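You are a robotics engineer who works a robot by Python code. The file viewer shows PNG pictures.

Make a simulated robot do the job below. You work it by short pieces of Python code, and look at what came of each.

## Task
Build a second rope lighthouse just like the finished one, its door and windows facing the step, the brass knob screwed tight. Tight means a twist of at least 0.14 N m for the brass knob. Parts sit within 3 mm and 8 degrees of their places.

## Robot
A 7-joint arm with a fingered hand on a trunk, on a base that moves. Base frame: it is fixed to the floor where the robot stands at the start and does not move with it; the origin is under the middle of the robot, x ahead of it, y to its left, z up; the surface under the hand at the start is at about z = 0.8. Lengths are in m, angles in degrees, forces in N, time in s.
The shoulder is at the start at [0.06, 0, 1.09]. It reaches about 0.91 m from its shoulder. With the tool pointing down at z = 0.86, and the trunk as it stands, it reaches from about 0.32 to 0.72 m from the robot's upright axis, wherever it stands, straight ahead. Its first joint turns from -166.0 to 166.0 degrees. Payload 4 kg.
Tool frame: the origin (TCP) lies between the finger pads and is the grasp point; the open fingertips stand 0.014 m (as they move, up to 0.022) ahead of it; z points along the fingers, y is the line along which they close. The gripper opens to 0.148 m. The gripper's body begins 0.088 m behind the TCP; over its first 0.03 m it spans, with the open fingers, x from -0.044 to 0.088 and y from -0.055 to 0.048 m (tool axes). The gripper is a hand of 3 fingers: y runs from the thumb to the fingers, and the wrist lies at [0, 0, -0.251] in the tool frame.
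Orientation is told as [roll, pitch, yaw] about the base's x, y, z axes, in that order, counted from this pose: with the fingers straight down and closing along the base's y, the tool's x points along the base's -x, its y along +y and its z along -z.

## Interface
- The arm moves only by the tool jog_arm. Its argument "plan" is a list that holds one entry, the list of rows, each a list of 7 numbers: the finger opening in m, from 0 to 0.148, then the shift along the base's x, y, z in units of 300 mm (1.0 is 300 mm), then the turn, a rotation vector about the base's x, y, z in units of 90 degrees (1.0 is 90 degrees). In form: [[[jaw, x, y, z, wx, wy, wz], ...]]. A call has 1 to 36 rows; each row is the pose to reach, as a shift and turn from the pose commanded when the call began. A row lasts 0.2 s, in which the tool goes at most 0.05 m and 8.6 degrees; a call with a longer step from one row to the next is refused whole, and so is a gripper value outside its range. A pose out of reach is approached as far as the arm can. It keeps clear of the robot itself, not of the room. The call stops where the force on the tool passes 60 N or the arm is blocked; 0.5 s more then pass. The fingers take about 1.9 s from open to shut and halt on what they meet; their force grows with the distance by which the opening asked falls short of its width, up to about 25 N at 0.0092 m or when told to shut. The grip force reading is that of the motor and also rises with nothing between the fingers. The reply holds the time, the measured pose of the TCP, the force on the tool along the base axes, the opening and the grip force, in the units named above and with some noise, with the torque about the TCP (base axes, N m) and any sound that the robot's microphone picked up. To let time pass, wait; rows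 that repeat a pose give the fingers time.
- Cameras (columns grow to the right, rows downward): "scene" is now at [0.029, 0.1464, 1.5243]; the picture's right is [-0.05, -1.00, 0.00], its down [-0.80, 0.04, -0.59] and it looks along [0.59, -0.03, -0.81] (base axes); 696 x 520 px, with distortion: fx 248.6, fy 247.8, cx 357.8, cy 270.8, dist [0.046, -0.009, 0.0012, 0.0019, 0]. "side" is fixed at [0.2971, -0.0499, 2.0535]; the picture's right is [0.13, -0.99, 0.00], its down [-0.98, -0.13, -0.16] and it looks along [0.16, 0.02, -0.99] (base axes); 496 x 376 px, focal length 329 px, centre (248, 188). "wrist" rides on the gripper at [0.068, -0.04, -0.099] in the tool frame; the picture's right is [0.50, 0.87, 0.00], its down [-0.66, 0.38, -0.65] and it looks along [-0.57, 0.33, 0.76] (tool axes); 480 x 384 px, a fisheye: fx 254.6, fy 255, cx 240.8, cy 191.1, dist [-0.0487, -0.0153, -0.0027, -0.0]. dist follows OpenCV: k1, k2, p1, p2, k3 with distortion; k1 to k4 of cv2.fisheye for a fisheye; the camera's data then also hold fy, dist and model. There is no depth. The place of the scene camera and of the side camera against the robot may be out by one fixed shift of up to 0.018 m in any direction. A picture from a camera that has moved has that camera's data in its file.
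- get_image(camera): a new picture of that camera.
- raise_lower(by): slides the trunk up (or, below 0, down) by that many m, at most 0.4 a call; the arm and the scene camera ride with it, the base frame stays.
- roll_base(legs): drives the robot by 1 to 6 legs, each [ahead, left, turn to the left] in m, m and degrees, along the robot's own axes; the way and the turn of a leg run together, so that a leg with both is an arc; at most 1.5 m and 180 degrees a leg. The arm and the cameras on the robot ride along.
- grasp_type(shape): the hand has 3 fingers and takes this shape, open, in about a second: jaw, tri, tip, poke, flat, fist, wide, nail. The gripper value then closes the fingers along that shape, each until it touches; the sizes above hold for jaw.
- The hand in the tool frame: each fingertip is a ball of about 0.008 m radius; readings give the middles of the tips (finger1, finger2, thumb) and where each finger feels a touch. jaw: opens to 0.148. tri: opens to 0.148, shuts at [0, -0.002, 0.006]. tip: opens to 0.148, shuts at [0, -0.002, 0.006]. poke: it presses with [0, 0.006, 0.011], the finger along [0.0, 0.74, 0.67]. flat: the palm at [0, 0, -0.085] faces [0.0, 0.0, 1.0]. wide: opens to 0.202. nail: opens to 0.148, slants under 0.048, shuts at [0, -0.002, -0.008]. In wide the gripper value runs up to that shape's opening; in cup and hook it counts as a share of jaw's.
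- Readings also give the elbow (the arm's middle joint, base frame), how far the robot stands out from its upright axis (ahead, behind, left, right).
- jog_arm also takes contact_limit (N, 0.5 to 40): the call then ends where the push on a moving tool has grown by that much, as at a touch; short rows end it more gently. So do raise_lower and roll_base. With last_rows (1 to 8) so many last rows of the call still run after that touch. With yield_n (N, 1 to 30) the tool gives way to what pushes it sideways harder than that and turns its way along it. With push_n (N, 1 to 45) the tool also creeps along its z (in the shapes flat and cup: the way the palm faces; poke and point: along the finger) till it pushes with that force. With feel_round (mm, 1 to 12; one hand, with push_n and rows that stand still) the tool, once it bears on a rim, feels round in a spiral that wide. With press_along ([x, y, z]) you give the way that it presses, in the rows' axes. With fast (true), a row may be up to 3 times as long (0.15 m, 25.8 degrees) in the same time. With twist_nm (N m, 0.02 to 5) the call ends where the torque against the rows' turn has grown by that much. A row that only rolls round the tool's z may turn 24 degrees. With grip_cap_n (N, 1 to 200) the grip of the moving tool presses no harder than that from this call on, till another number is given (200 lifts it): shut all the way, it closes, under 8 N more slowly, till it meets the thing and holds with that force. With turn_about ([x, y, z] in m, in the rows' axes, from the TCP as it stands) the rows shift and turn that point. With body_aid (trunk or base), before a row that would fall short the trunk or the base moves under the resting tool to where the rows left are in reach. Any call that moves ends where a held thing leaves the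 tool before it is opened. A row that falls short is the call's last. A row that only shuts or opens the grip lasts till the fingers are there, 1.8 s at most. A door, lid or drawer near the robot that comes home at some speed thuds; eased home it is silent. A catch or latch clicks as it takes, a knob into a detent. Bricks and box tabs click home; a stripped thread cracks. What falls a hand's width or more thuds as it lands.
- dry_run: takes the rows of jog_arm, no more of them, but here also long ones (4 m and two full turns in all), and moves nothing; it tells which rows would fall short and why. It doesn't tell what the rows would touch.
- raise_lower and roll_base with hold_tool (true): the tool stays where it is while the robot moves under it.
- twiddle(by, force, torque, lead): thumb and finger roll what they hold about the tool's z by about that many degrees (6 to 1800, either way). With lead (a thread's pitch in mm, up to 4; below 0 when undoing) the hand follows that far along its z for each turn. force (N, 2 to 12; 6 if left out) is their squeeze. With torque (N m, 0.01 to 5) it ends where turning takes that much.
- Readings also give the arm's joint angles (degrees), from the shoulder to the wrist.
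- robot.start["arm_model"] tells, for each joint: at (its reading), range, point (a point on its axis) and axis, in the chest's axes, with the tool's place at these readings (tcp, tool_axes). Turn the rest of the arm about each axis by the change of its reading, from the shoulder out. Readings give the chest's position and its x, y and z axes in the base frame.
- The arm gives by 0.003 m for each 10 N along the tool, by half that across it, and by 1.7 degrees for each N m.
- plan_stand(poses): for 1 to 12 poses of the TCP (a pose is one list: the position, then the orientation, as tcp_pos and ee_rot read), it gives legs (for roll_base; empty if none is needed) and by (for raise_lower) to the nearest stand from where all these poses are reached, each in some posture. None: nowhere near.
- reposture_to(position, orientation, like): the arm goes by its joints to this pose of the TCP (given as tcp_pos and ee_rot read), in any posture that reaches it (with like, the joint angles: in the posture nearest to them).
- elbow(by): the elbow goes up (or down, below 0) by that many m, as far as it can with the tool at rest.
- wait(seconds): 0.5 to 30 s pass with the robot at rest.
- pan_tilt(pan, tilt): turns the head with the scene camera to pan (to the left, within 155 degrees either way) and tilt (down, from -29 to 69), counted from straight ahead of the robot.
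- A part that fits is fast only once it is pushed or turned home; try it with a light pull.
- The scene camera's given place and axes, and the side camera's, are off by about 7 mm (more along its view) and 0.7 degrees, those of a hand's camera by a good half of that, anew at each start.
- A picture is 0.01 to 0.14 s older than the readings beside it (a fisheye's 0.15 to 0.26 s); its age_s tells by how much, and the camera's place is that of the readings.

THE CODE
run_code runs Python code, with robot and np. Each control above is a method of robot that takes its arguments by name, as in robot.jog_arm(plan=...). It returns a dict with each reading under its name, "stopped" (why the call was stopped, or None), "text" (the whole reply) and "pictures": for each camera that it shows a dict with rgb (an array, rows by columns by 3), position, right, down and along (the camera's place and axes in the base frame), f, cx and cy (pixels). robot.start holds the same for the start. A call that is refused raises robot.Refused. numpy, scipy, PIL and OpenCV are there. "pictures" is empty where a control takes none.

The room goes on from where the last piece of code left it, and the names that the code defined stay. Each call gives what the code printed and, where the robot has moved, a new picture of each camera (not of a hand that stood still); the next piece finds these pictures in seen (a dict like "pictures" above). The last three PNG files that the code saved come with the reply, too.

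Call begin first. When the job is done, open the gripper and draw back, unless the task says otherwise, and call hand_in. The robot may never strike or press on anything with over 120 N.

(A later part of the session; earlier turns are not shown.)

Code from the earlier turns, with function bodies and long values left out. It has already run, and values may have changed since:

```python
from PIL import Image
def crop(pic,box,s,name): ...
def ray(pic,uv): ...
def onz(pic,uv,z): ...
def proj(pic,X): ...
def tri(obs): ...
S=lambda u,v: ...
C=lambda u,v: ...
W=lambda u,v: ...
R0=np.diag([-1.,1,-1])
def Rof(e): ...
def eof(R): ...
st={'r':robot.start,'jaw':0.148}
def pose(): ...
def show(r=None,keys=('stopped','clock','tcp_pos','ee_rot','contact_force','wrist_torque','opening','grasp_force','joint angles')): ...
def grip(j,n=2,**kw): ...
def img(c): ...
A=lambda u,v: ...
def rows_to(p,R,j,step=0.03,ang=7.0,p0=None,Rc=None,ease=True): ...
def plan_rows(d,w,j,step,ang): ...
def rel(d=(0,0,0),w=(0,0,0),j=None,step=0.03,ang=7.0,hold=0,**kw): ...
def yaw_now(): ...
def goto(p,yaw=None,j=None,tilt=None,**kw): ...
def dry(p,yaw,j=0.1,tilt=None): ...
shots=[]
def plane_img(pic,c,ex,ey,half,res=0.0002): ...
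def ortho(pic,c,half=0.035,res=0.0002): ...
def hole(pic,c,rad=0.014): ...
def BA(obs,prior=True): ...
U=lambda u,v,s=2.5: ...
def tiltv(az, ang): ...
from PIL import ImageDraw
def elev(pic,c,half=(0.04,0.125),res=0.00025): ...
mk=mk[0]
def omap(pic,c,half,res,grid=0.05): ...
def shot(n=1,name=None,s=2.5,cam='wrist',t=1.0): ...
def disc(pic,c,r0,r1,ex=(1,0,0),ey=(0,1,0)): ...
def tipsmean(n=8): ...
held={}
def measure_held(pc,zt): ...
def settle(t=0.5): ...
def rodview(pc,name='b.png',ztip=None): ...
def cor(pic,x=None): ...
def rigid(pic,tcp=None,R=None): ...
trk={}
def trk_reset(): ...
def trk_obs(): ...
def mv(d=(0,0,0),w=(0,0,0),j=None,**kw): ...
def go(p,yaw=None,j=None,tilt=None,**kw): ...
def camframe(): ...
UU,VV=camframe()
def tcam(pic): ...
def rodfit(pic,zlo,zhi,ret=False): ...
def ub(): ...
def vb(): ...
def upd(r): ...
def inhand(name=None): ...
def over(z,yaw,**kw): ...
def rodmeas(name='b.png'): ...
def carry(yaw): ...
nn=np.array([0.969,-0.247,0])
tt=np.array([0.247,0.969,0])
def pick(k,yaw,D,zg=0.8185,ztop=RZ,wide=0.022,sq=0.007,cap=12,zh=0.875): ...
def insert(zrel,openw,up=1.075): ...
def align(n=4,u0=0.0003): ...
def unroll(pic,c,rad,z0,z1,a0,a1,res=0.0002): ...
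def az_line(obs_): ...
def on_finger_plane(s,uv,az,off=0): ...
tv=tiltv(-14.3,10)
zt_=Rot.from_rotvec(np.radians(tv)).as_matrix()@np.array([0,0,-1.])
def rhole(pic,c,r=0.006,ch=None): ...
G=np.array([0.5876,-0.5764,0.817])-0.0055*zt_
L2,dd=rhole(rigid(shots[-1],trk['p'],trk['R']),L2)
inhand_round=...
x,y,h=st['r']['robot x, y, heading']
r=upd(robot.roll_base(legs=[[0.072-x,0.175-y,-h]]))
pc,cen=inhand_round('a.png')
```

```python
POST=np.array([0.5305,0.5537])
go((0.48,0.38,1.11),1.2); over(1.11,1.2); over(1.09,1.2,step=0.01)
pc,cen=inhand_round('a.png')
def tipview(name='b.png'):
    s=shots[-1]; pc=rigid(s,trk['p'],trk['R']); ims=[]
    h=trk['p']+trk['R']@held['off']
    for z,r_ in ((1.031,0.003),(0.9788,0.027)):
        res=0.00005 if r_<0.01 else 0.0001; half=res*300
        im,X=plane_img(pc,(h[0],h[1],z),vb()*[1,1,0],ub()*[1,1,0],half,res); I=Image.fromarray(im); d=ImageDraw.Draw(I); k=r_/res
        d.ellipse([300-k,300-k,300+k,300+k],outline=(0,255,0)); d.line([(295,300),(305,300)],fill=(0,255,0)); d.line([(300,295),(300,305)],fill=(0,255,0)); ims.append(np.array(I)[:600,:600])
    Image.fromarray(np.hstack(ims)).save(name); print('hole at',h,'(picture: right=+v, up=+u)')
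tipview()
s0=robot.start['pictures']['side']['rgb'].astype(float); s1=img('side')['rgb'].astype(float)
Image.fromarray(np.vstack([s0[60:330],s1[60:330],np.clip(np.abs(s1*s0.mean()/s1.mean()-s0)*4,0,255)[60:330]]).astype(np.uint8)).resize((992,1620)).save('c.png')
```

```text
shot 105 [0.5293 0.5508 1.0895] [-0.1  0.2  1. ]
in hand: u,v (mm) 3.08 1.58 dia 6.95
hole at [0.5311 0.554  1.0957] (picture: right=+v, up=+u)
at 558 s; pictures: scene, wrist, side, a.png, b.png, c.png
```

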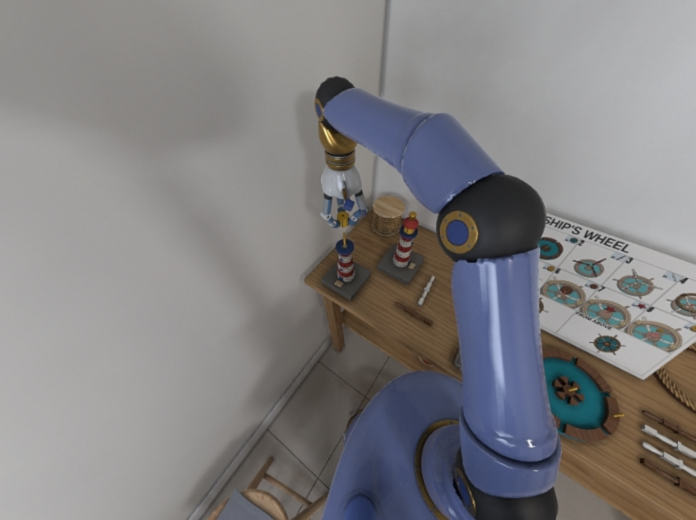

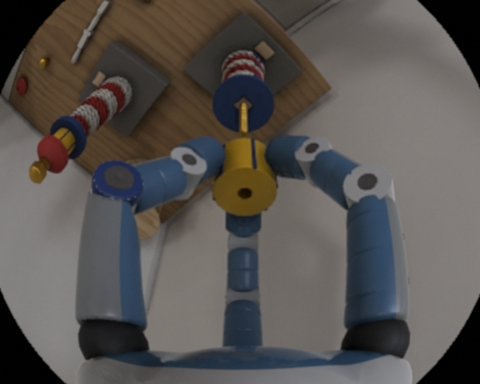

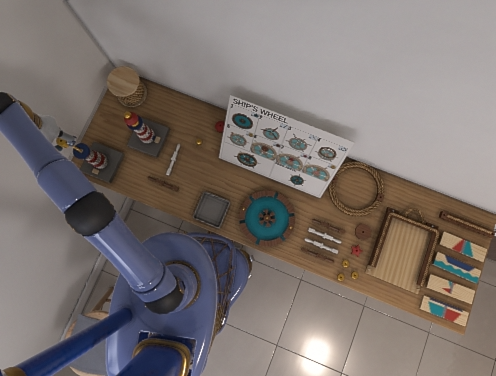

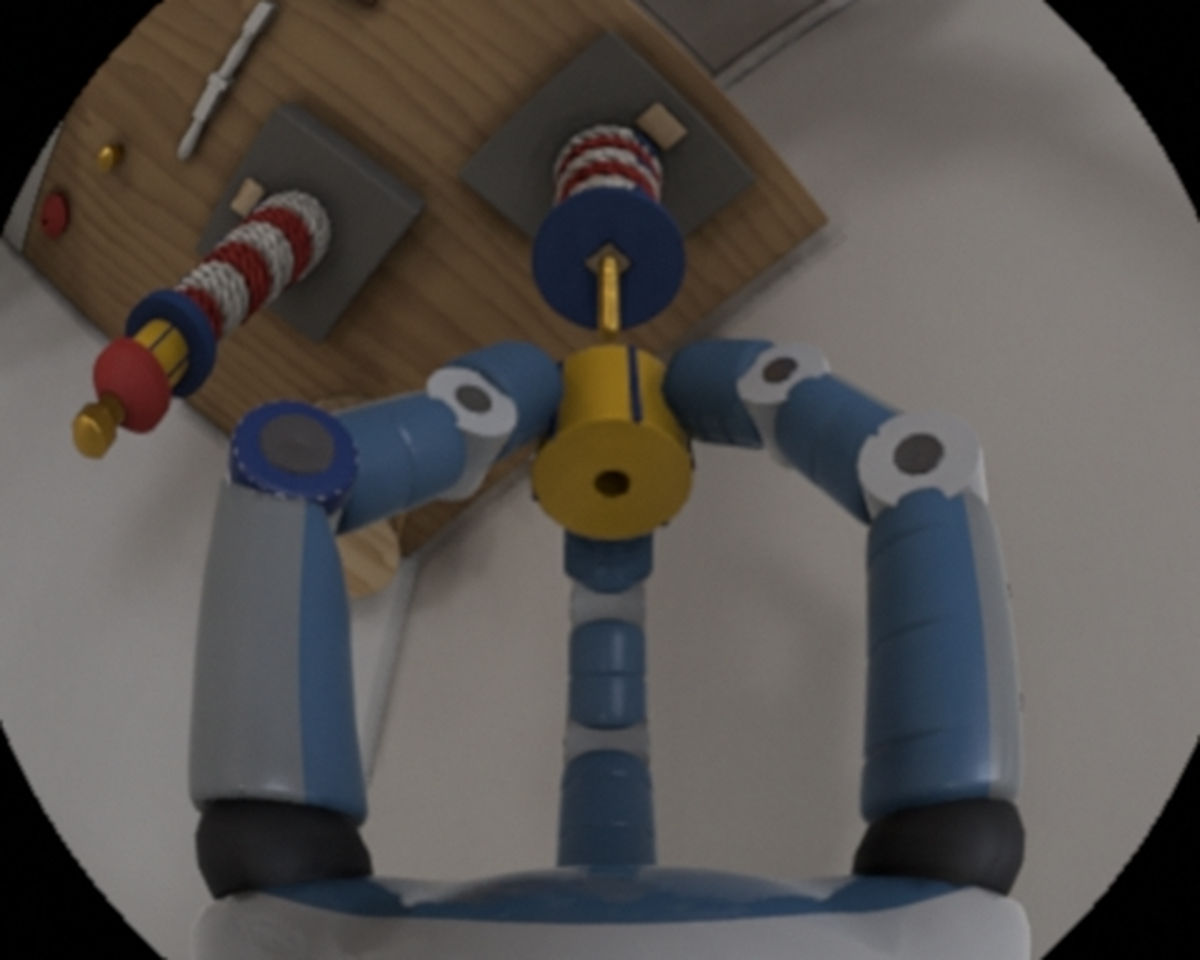

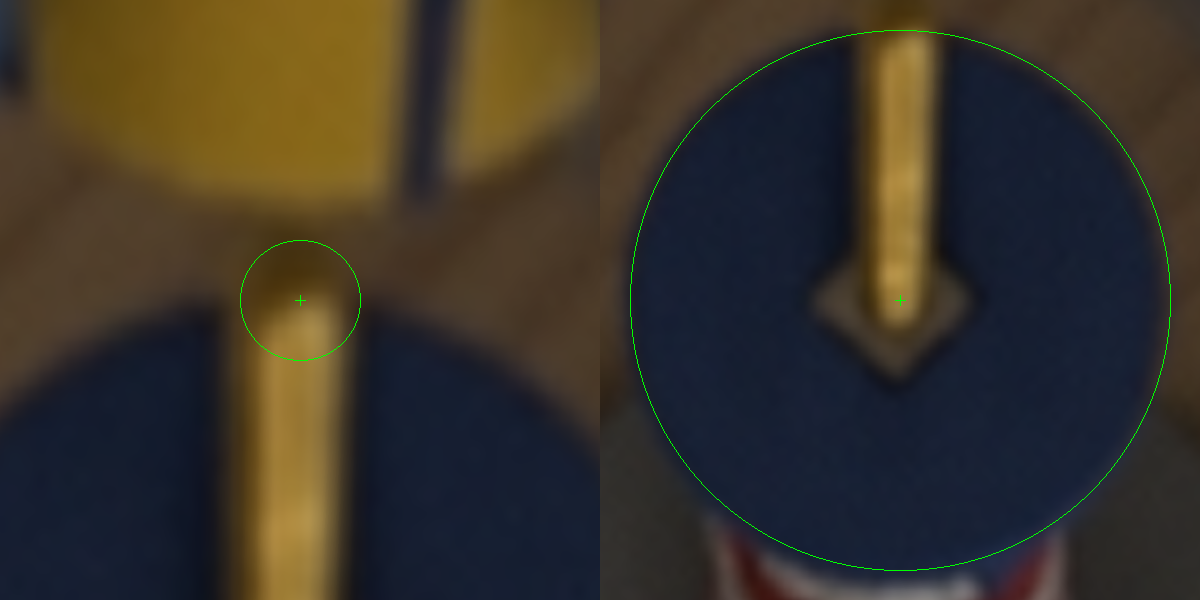

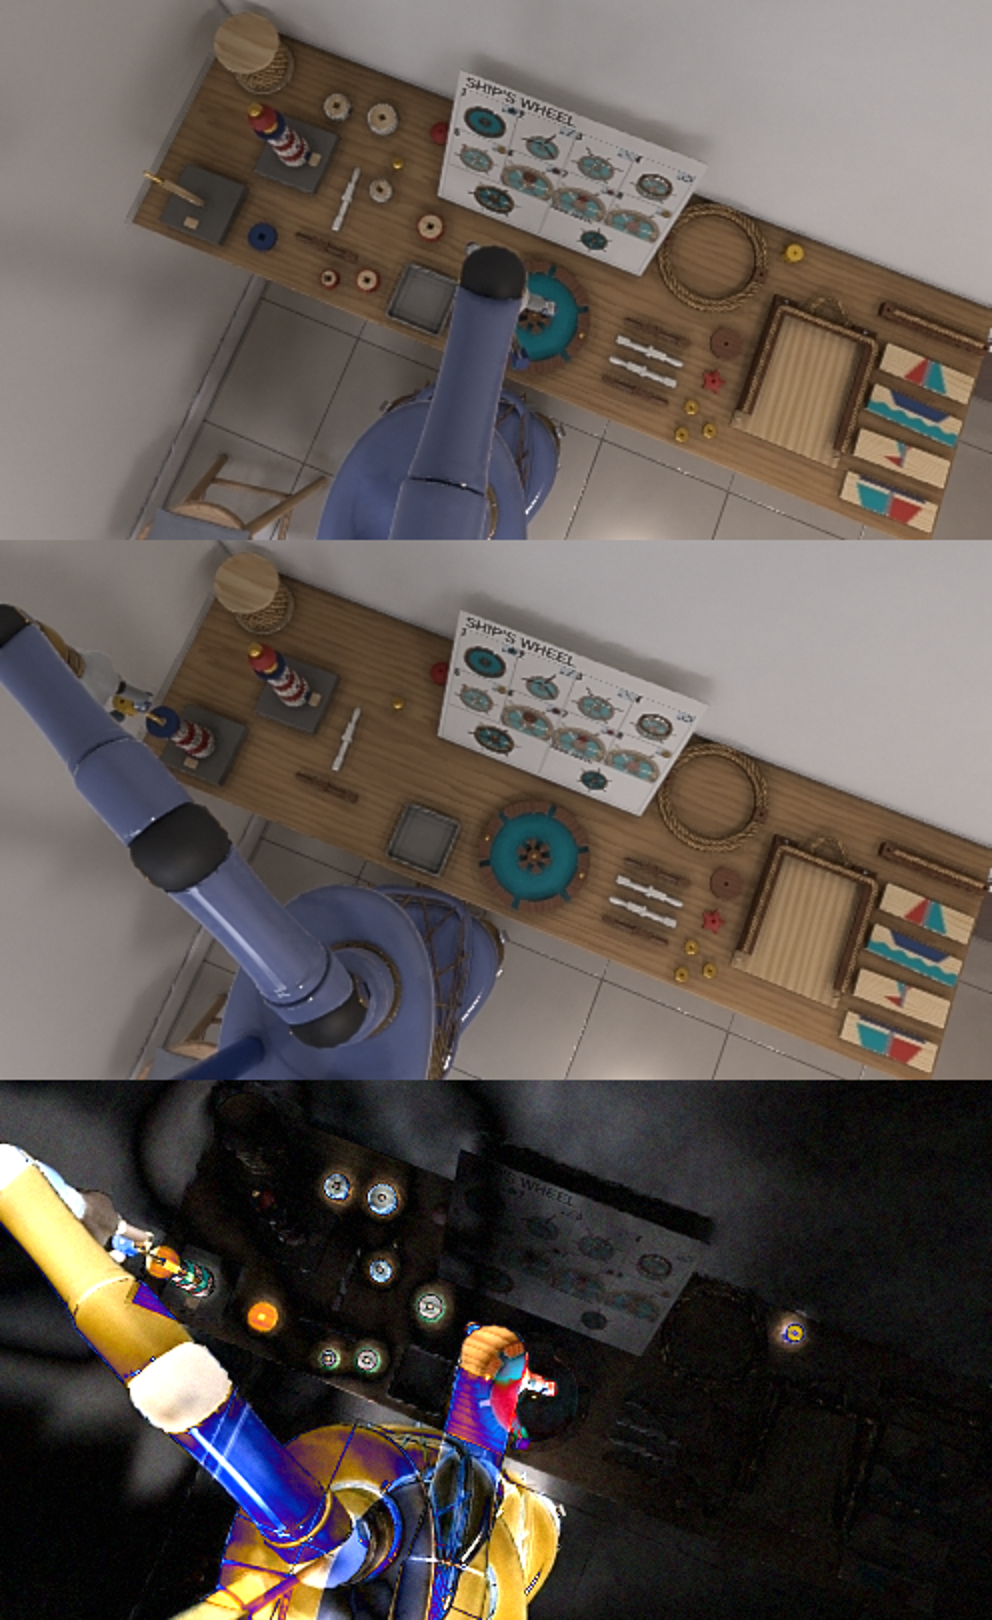

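```python
def rims(i,zt,H=0.026):
    pc=tcam(shots[i]); ims=[]
    for z in (zt,zt+H):
        im,X=plane_img(pc,(0,0,z),VV,UU,0.022,0.0001); I=Image.fromarray(im); d=ImageDraw.Draw(I)
        c=held['off']; cu,cv=c@UU/0.0001,c@VV/0.0001; k=160
        d.ellipse([220+cv-k,220-cu-k,220+cv+k,220-cu+k],outline=(0,255,0)); ims.append(np.array(I)[:440,:440])
    return np.hstack(ims)
Image.fromarray(np.vstack([rims(100,held['zt']),rims(101,held['zt']),rims(105,held['zt'])])).save('a.png'); print(held, tipsmean(6))
```

```text
{'off': array([-0.0019,  0.0029, -0.0059]), 'ang': -0.7, 'zt': np.float64(-0.005924999999999958)} (array([[ 0.0171,  0.0107,  0.0049],
       [-0.0184,  0.0115,  0.0047],
       [-0.0001, -0.0191,  0.0048]]), array([-0.0008,  0.0012]), np.float64(0.02033892363136118))
at 561 s; pictures: scene, wrist, side, a.png
```

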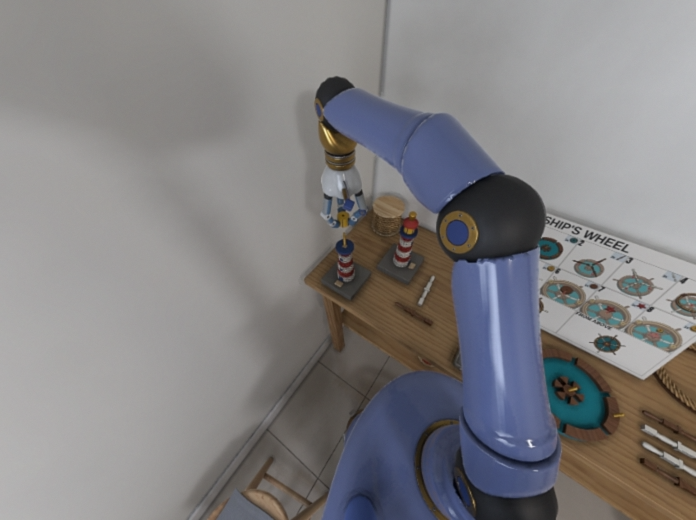

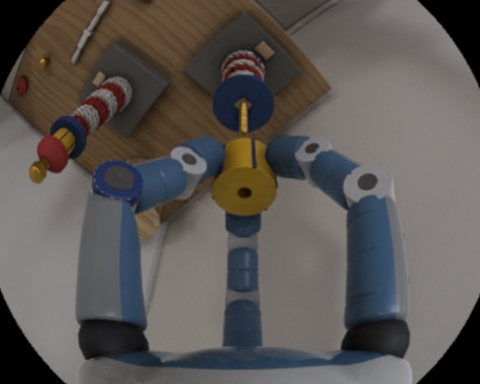

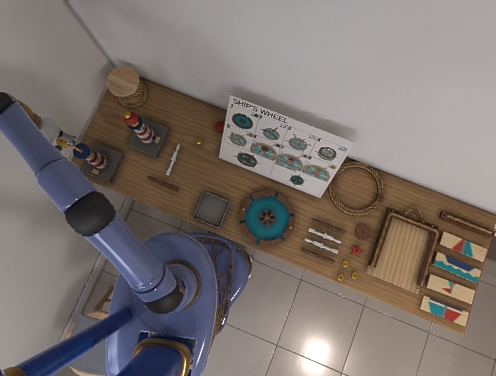

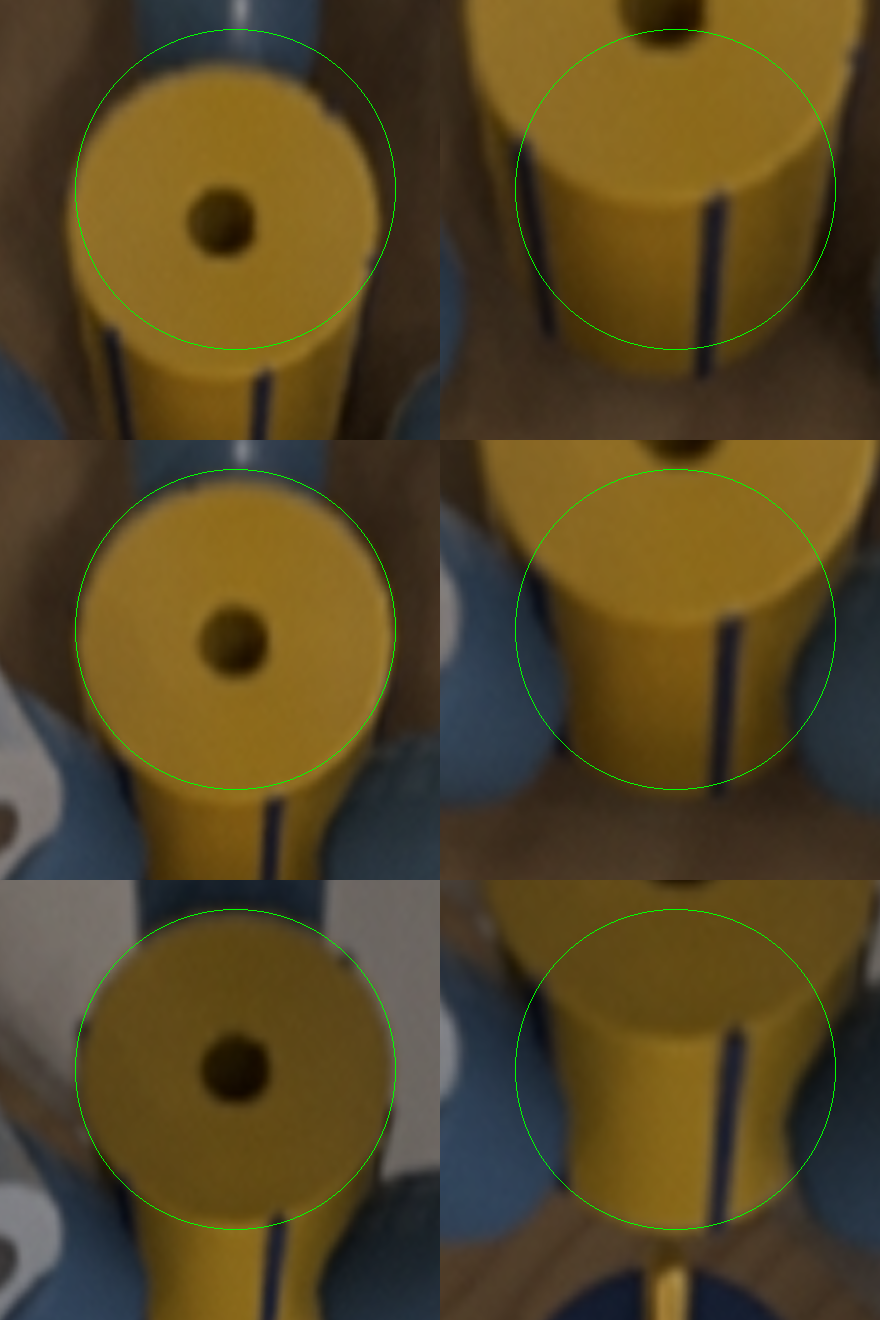

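```python
mv(0.001*ub()-0.0003*vb()+np.array([0,0,1.059-trk['p'][2]]),step=0.006)
r=mv((0,0,-0.018),step=0.0007,contact_limit=2.0); show(r)
pc=shot(name='a.png'); print(st['r']['mean force'])
```

```text
stopped=None; clock=568.7; tcp_pos=[0.5291, 0.5512, 1.0409]; ee_rot=[-0.1, 0.2, 1.0]; contact_force=[-0.1, -0.4, -1.5]; wrist_torque=[0.03, 0.0, 0.03]; opening=0.0263; grasp_force=9.7; joint angles=[-30.5, 37.9, 23.5, 69.3, -14.6, 75.7, -38.3]
shot 106 [0.5291 0.5512 1.0411] [-0.1  0.2  1. ]
[-0.06, 0.03, -0.37]
at 570 s; pictures: scene, wrist, side, a.png
```

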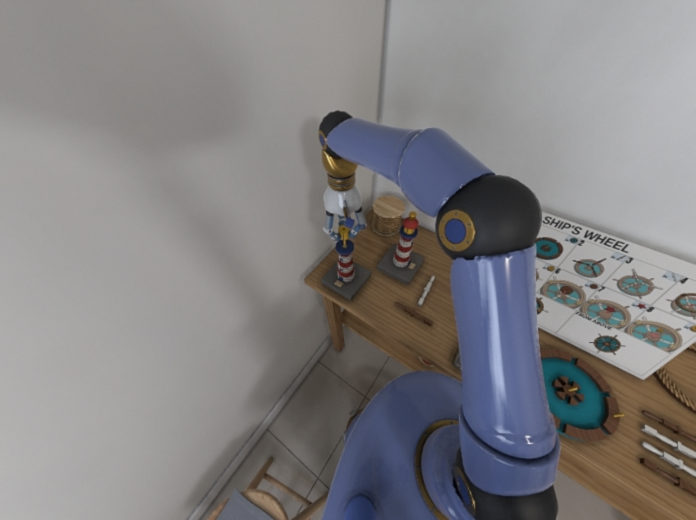

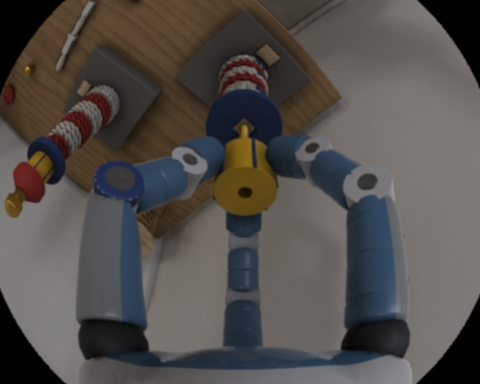

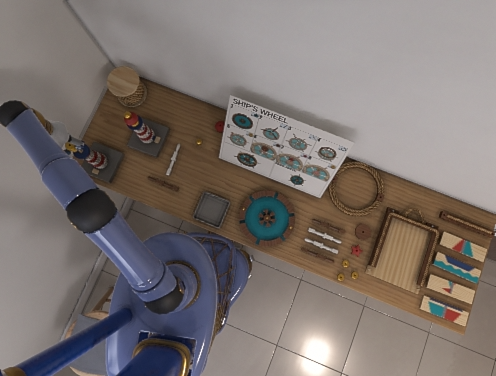

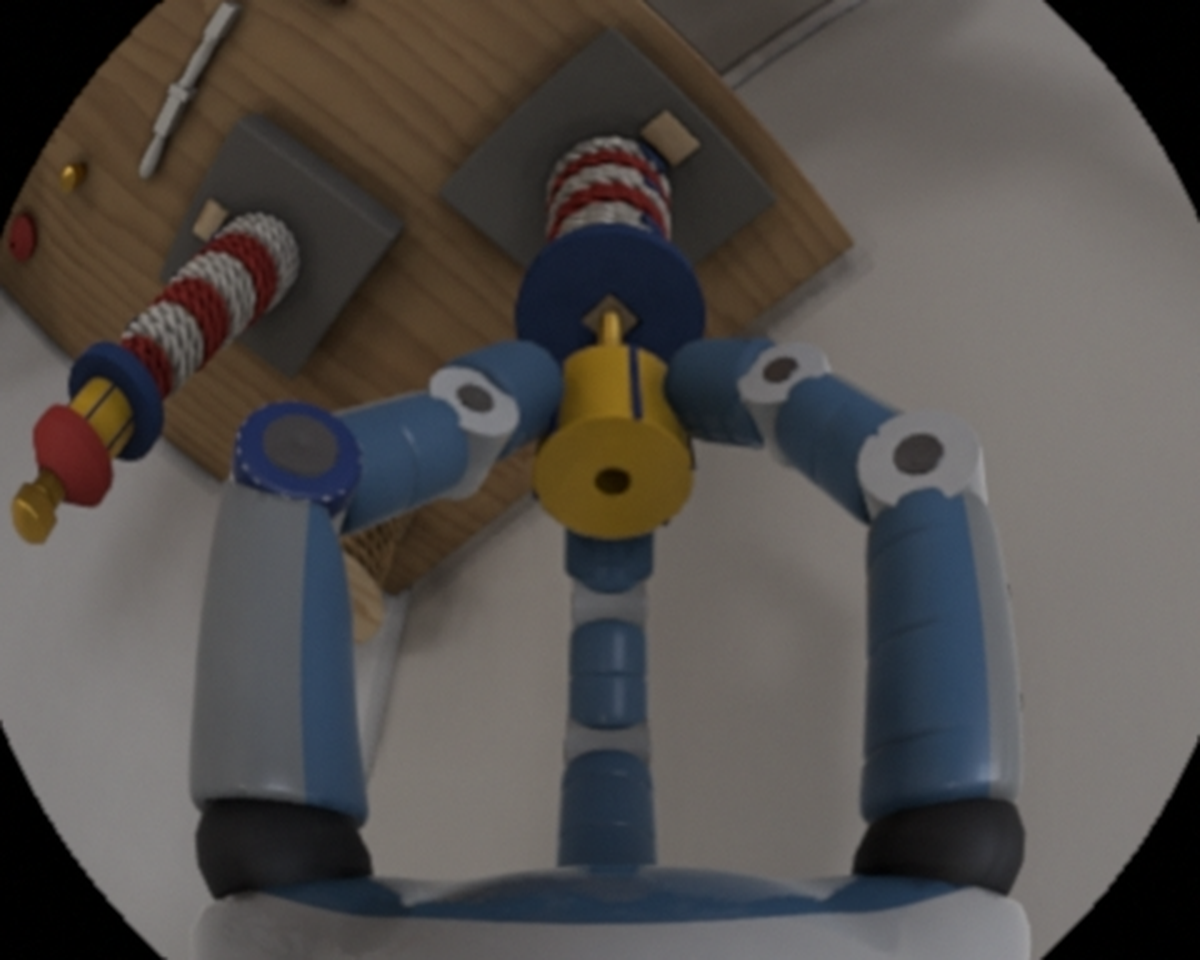

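```python
r=mv((0,0,1.003-trk['p'][2]),step=0.0015,contact_limit=2.5); show(r)
if not r['stopped']:
    r=mv((0,0,-0.009),step=0.0006,contact_limit=2.0); show(r)
pc=shot(name='a.png'); print(st['r']['mean force'])
du,dv=rodmeas()
```

```text
stopped=None; clock=575.8; tcp_pos=[0.5312, 0.5515, 1.0023]; ee_rot=[-0.1, 0.2, 1.0]; contact_force=[0.4, 0.0, 0.2]; wrist_torque=[-0.05, 0.01, -0.01]; opening=0.0273; grasp_force=10.4; joint angles=[-30.5, 39.7, 23.0, 73.2, -15.3, 70.3, -37.6]
STOPPED: stopped in row 11: the force on the tool changed by as much as was asked; the commanded pose now lies on the row's line, as far along as the tool got
stopped=stopped in row 11: the force on the tool changed by as much as was asked; the commanded pose now lies on the row's line, as far along as the tool got; clock=578.6; tcp_pos=[0.5304, 0.5512, 0.998]; ee_rot=[-0.1, 0.2, 1.0]; contact_force=[-0.5, -0.4, 1.4]; wrist_torque=[0.04, -0.01, -0.02]; opening=0.0269; grasp_force=10.1; joint angles=[-30.4, 39.9, 22.9, 73.7, -15.4, 69.5, -37.6]
shot 107 [0.5304 0.5512 0.998 ] [-0.1  0.2  1. ]
[-0.24, 0.14, 1.29]
shot 108 [0.5304 0.5511 0.998 ] [-0.1  0.2  1. ]
rod u,v 1.53 1.33 width 6.6; rod minus hole u,v -1.54 -0.26; rod in base [0.531  0.5531] tcp [0.5304 0.5512 0.998 ] [-0.1  0.2  1. ]
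at 581 s; pictures: scene, wrist, side, a.png, b.png
```

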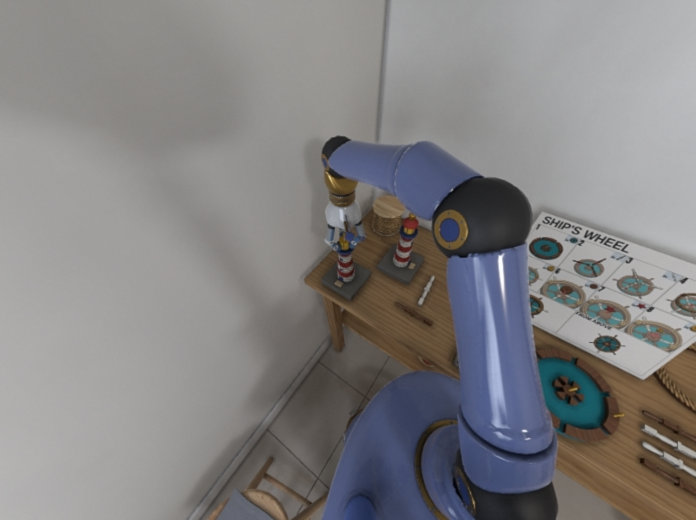

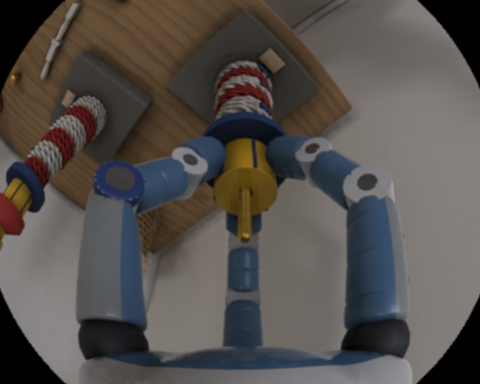

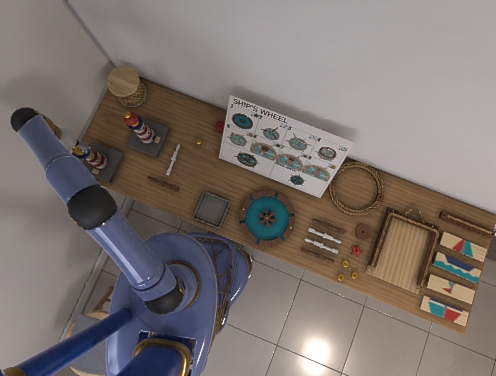

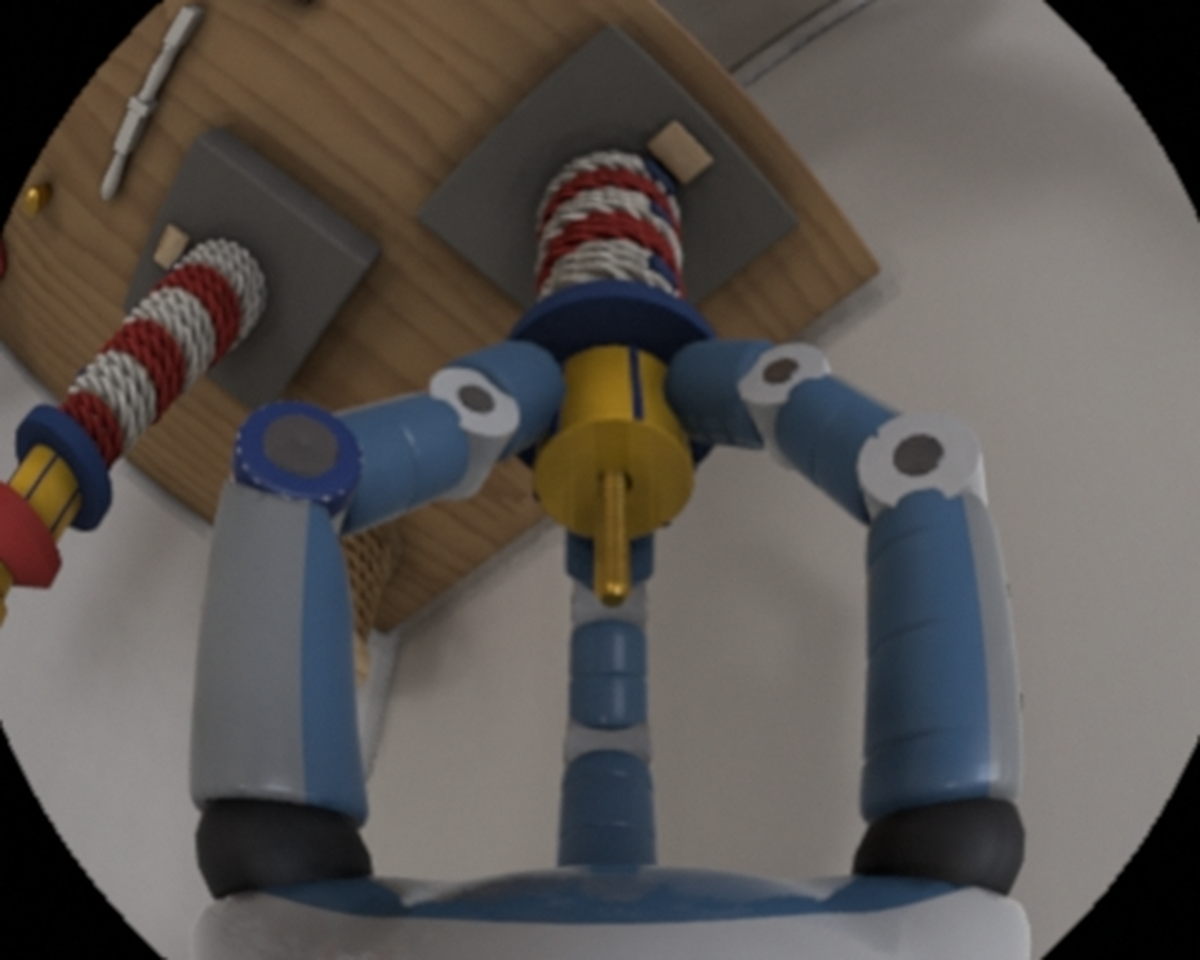

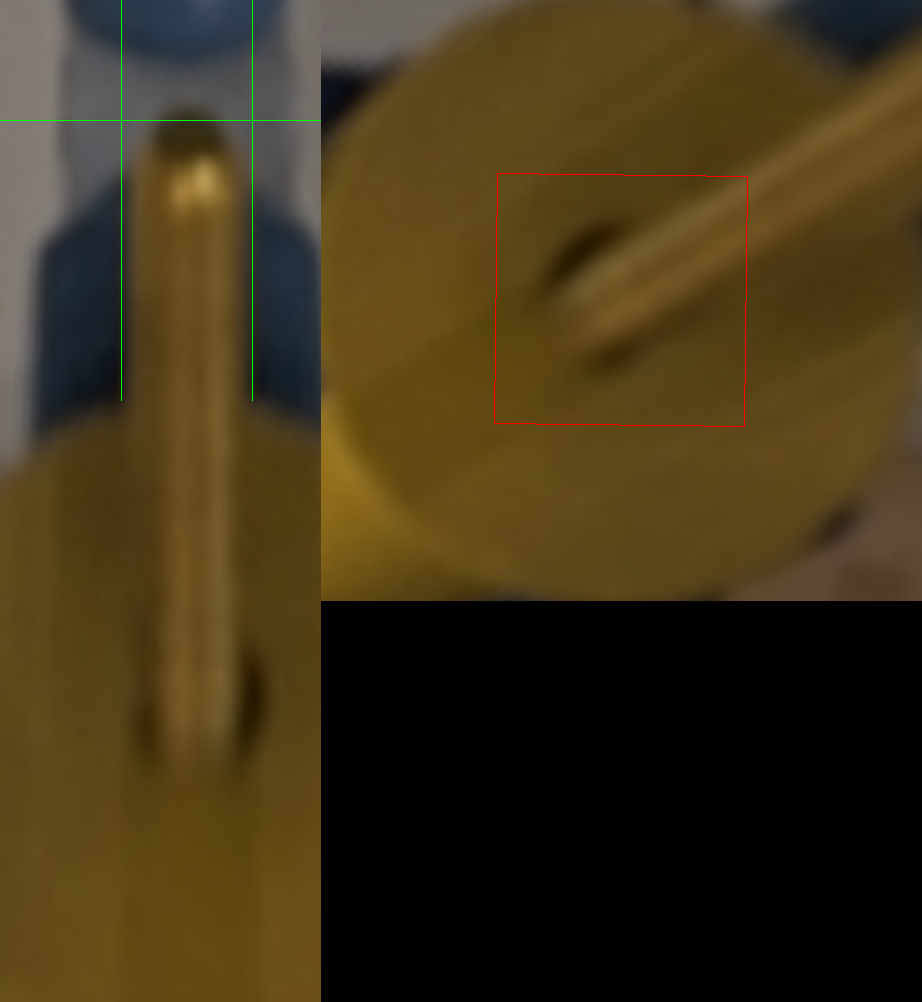

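```python
grip(0.05,4); mv((0,0,1.09-trk['p'][2]),step=0.012); pc=shot(name='c.png')
go((0.50,0.40,1.11),-10); go((0.56,0.23,1.03),-50,j=0.07); go((0.665,0.205,0.90),-60); show(); pa=shot(name='a.png'); ia=len(shots)-1
go((0.70,0.20,0.885),-110); show(); pb=shot(name='b.png'); ib=len(shots)-1
```

```text
shot 109 [0.5294 0.5517 1.0899] [-0.1  0.2  1. ]
stopped=None; clock=592.4; tcp_pos=[0.6645, 0.2059, 0.9006]; ee_rot=[0.1, -0.1, -59.9]; contact_force=[-0.1, 0.4, 0.3]; wrist_torque=[-0.02, -0.01, -0.01]; opening=0.0702; grasp_force=0.1; joint angles=[-1.4, 42.0, 4.1, 85.6, -3.6, 52.4, -23.6]
shot 110 [0.6645 0.206  0.9007] [  0.1  -0.1 -59.9]
stopped=None; clock=595.8; tcp_pos=[0.7005, 0.1996, 0.886]; ee_rot=[-0.2, -0.2, -109.8]; contact_force=[-0.4, 0.2, 0.1]; wrist_torque=[0.0, -0.01, 0.01]; opening=0.0702; grasp_force=0.0; joint angles=[-7.8, 49.3, -7.3, 74.7, 6.4, 56.6, 19.0]
shot 111 [0.7006 0.1995 0.8861] [  -0.1   -0.2 -109.8]
at 597 s; pictures: scene, wrist, side, c.png, a.png, b.png
```

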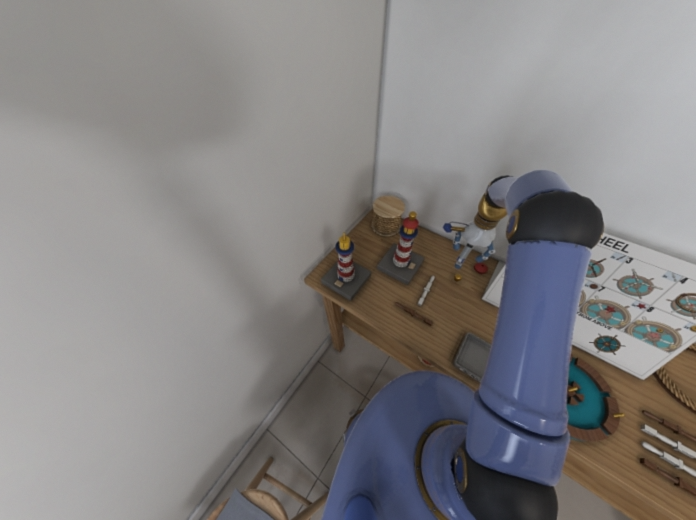

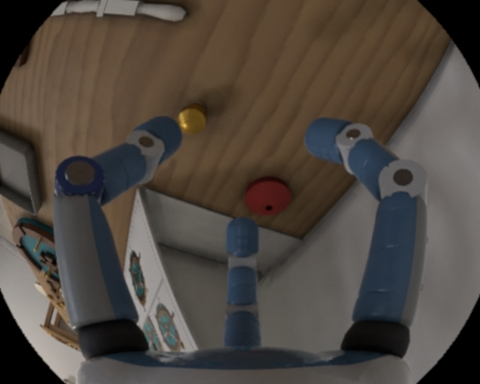

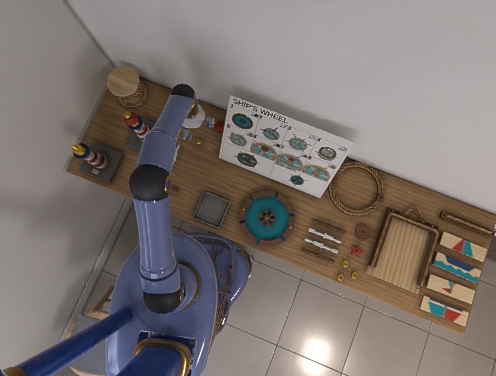

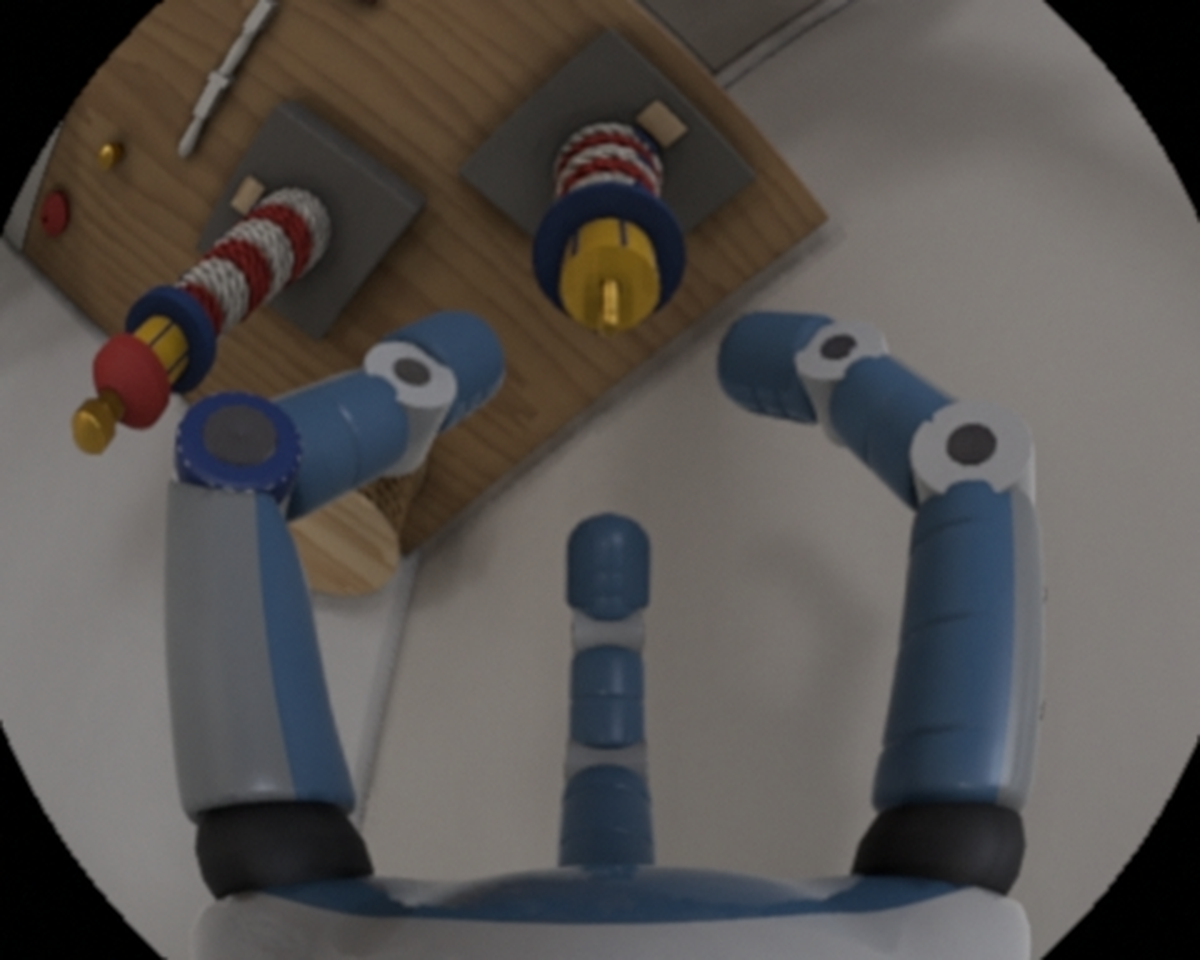

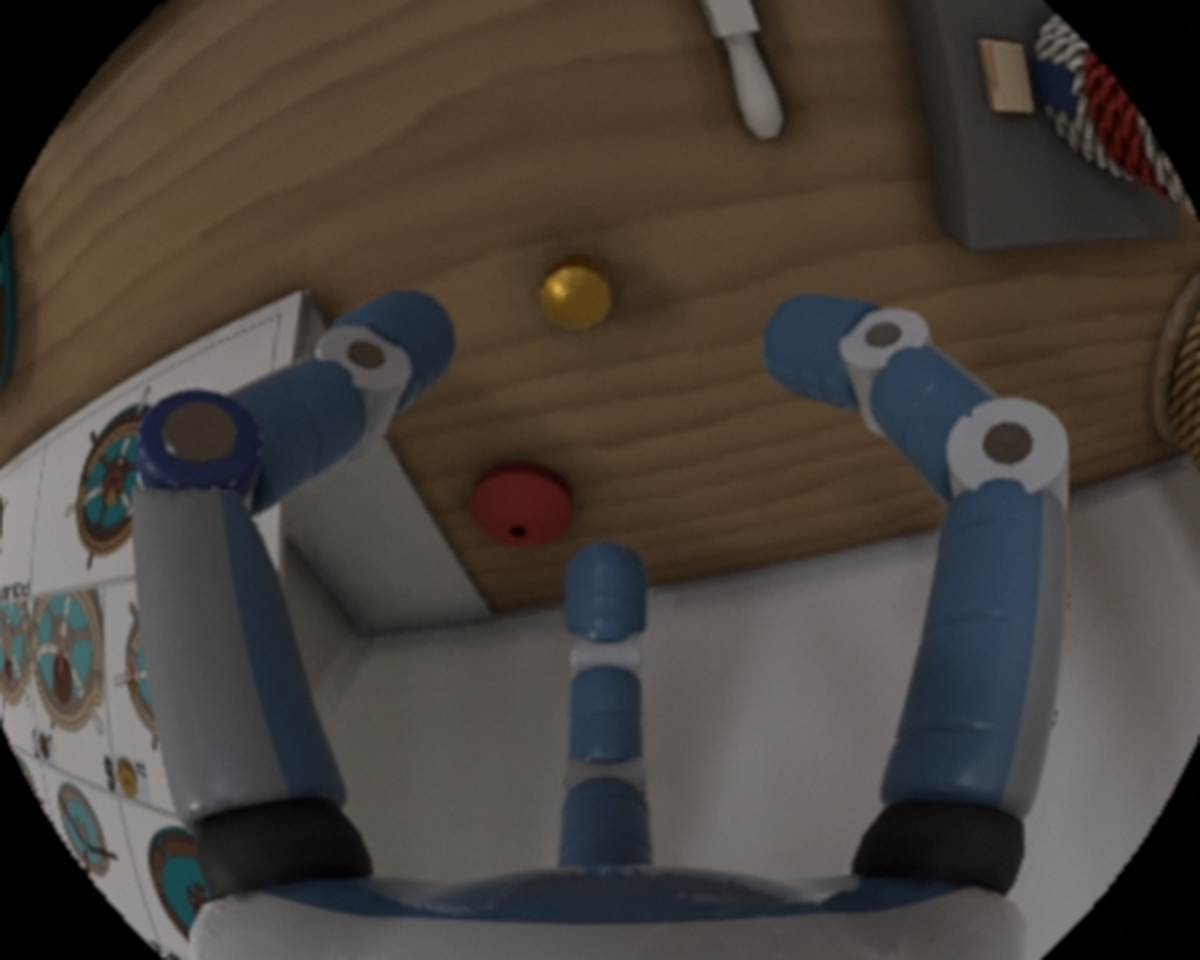

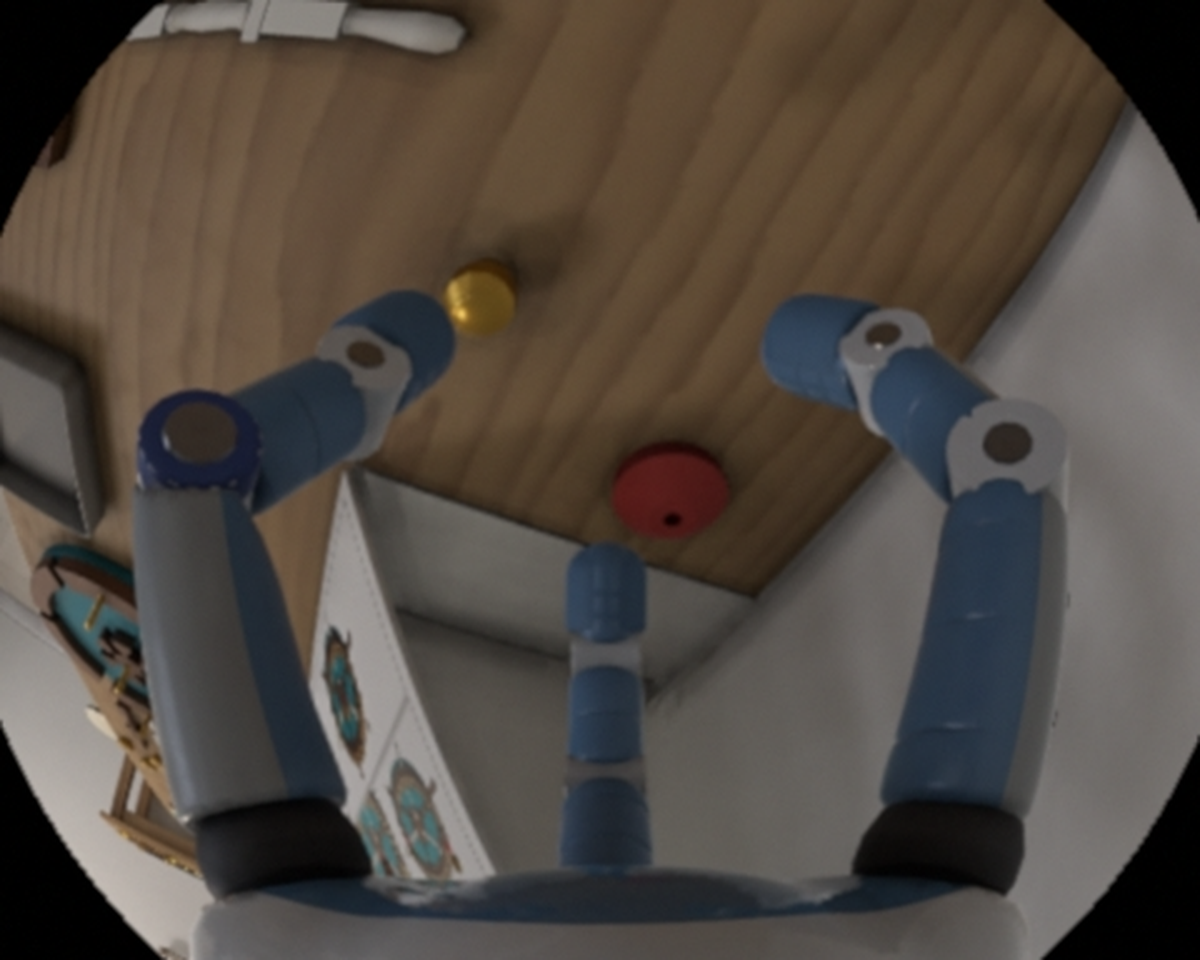

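```python
RF,e=tri([(pa,U(518,530)),(pb,U(673,520))]); print(RF,e,RF@nn,RF@tt)
print('plate edge t',[(onz(pb,U(*uv),0.802)@tt).round(4) for uv in [(360,470),(560,535),(755,598)]],[(onz(pa,U(*uv),0.802)@tt).round(4) for uv in [(400,455),(490,610)]])
for nm,X in (('low corner',np.array([0.6124,0.1092,0.8044])),('top corner',np.array([0.7577,0.0717,1.0638]))): print(nm,X@nn,X@tt)
KN,e=tri([(pa,U(576,296)),(pb,U(480,303)),(cor(shots[14]),U(*[1025,345]))]); print('knob',KN,e,KN@nn,KN@tt)
ims=[elev(cor(shots[12]),(mk[0],mk[1],1.02),(0.03,0.035),0.0001),elev(pb,(RF[0],RF[1],0.815),(0.03,0.035),0.0001)]
Image.fromarray(np.hstack([i[:700,:600] for i in ims])).save('a.png')
Image.fromarray(np.hstack([ortho(p_,(RF[0],RF[1],0.808),0.035,0.0001)[0] for p_ in (pa,pb)])).save('b.png')
```

```text
[0.7406 0.121  0.8173] [array([-0.2,  0.5]), array([-0.1, -0.6])] 0.6877766761532857 0.3001572127452051
plate edge t [np.float64(0.2568), np.float64(0.259), np.float64(0.2582)] [np.float64(0.2602), np.float64(0.2582)]
low corner 0.5664432 0.2570776
top corner 0.7165014000000001 0.2566292
knob [0.6631 0.1954 0.8191] [array([-0.2,  0.9]), array([-1.3, -0.3]), array([-1.1, -0.1])] 0.5943084899215024 0.3531618145126423
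at 597 s; pictures: a.png, b.png
```

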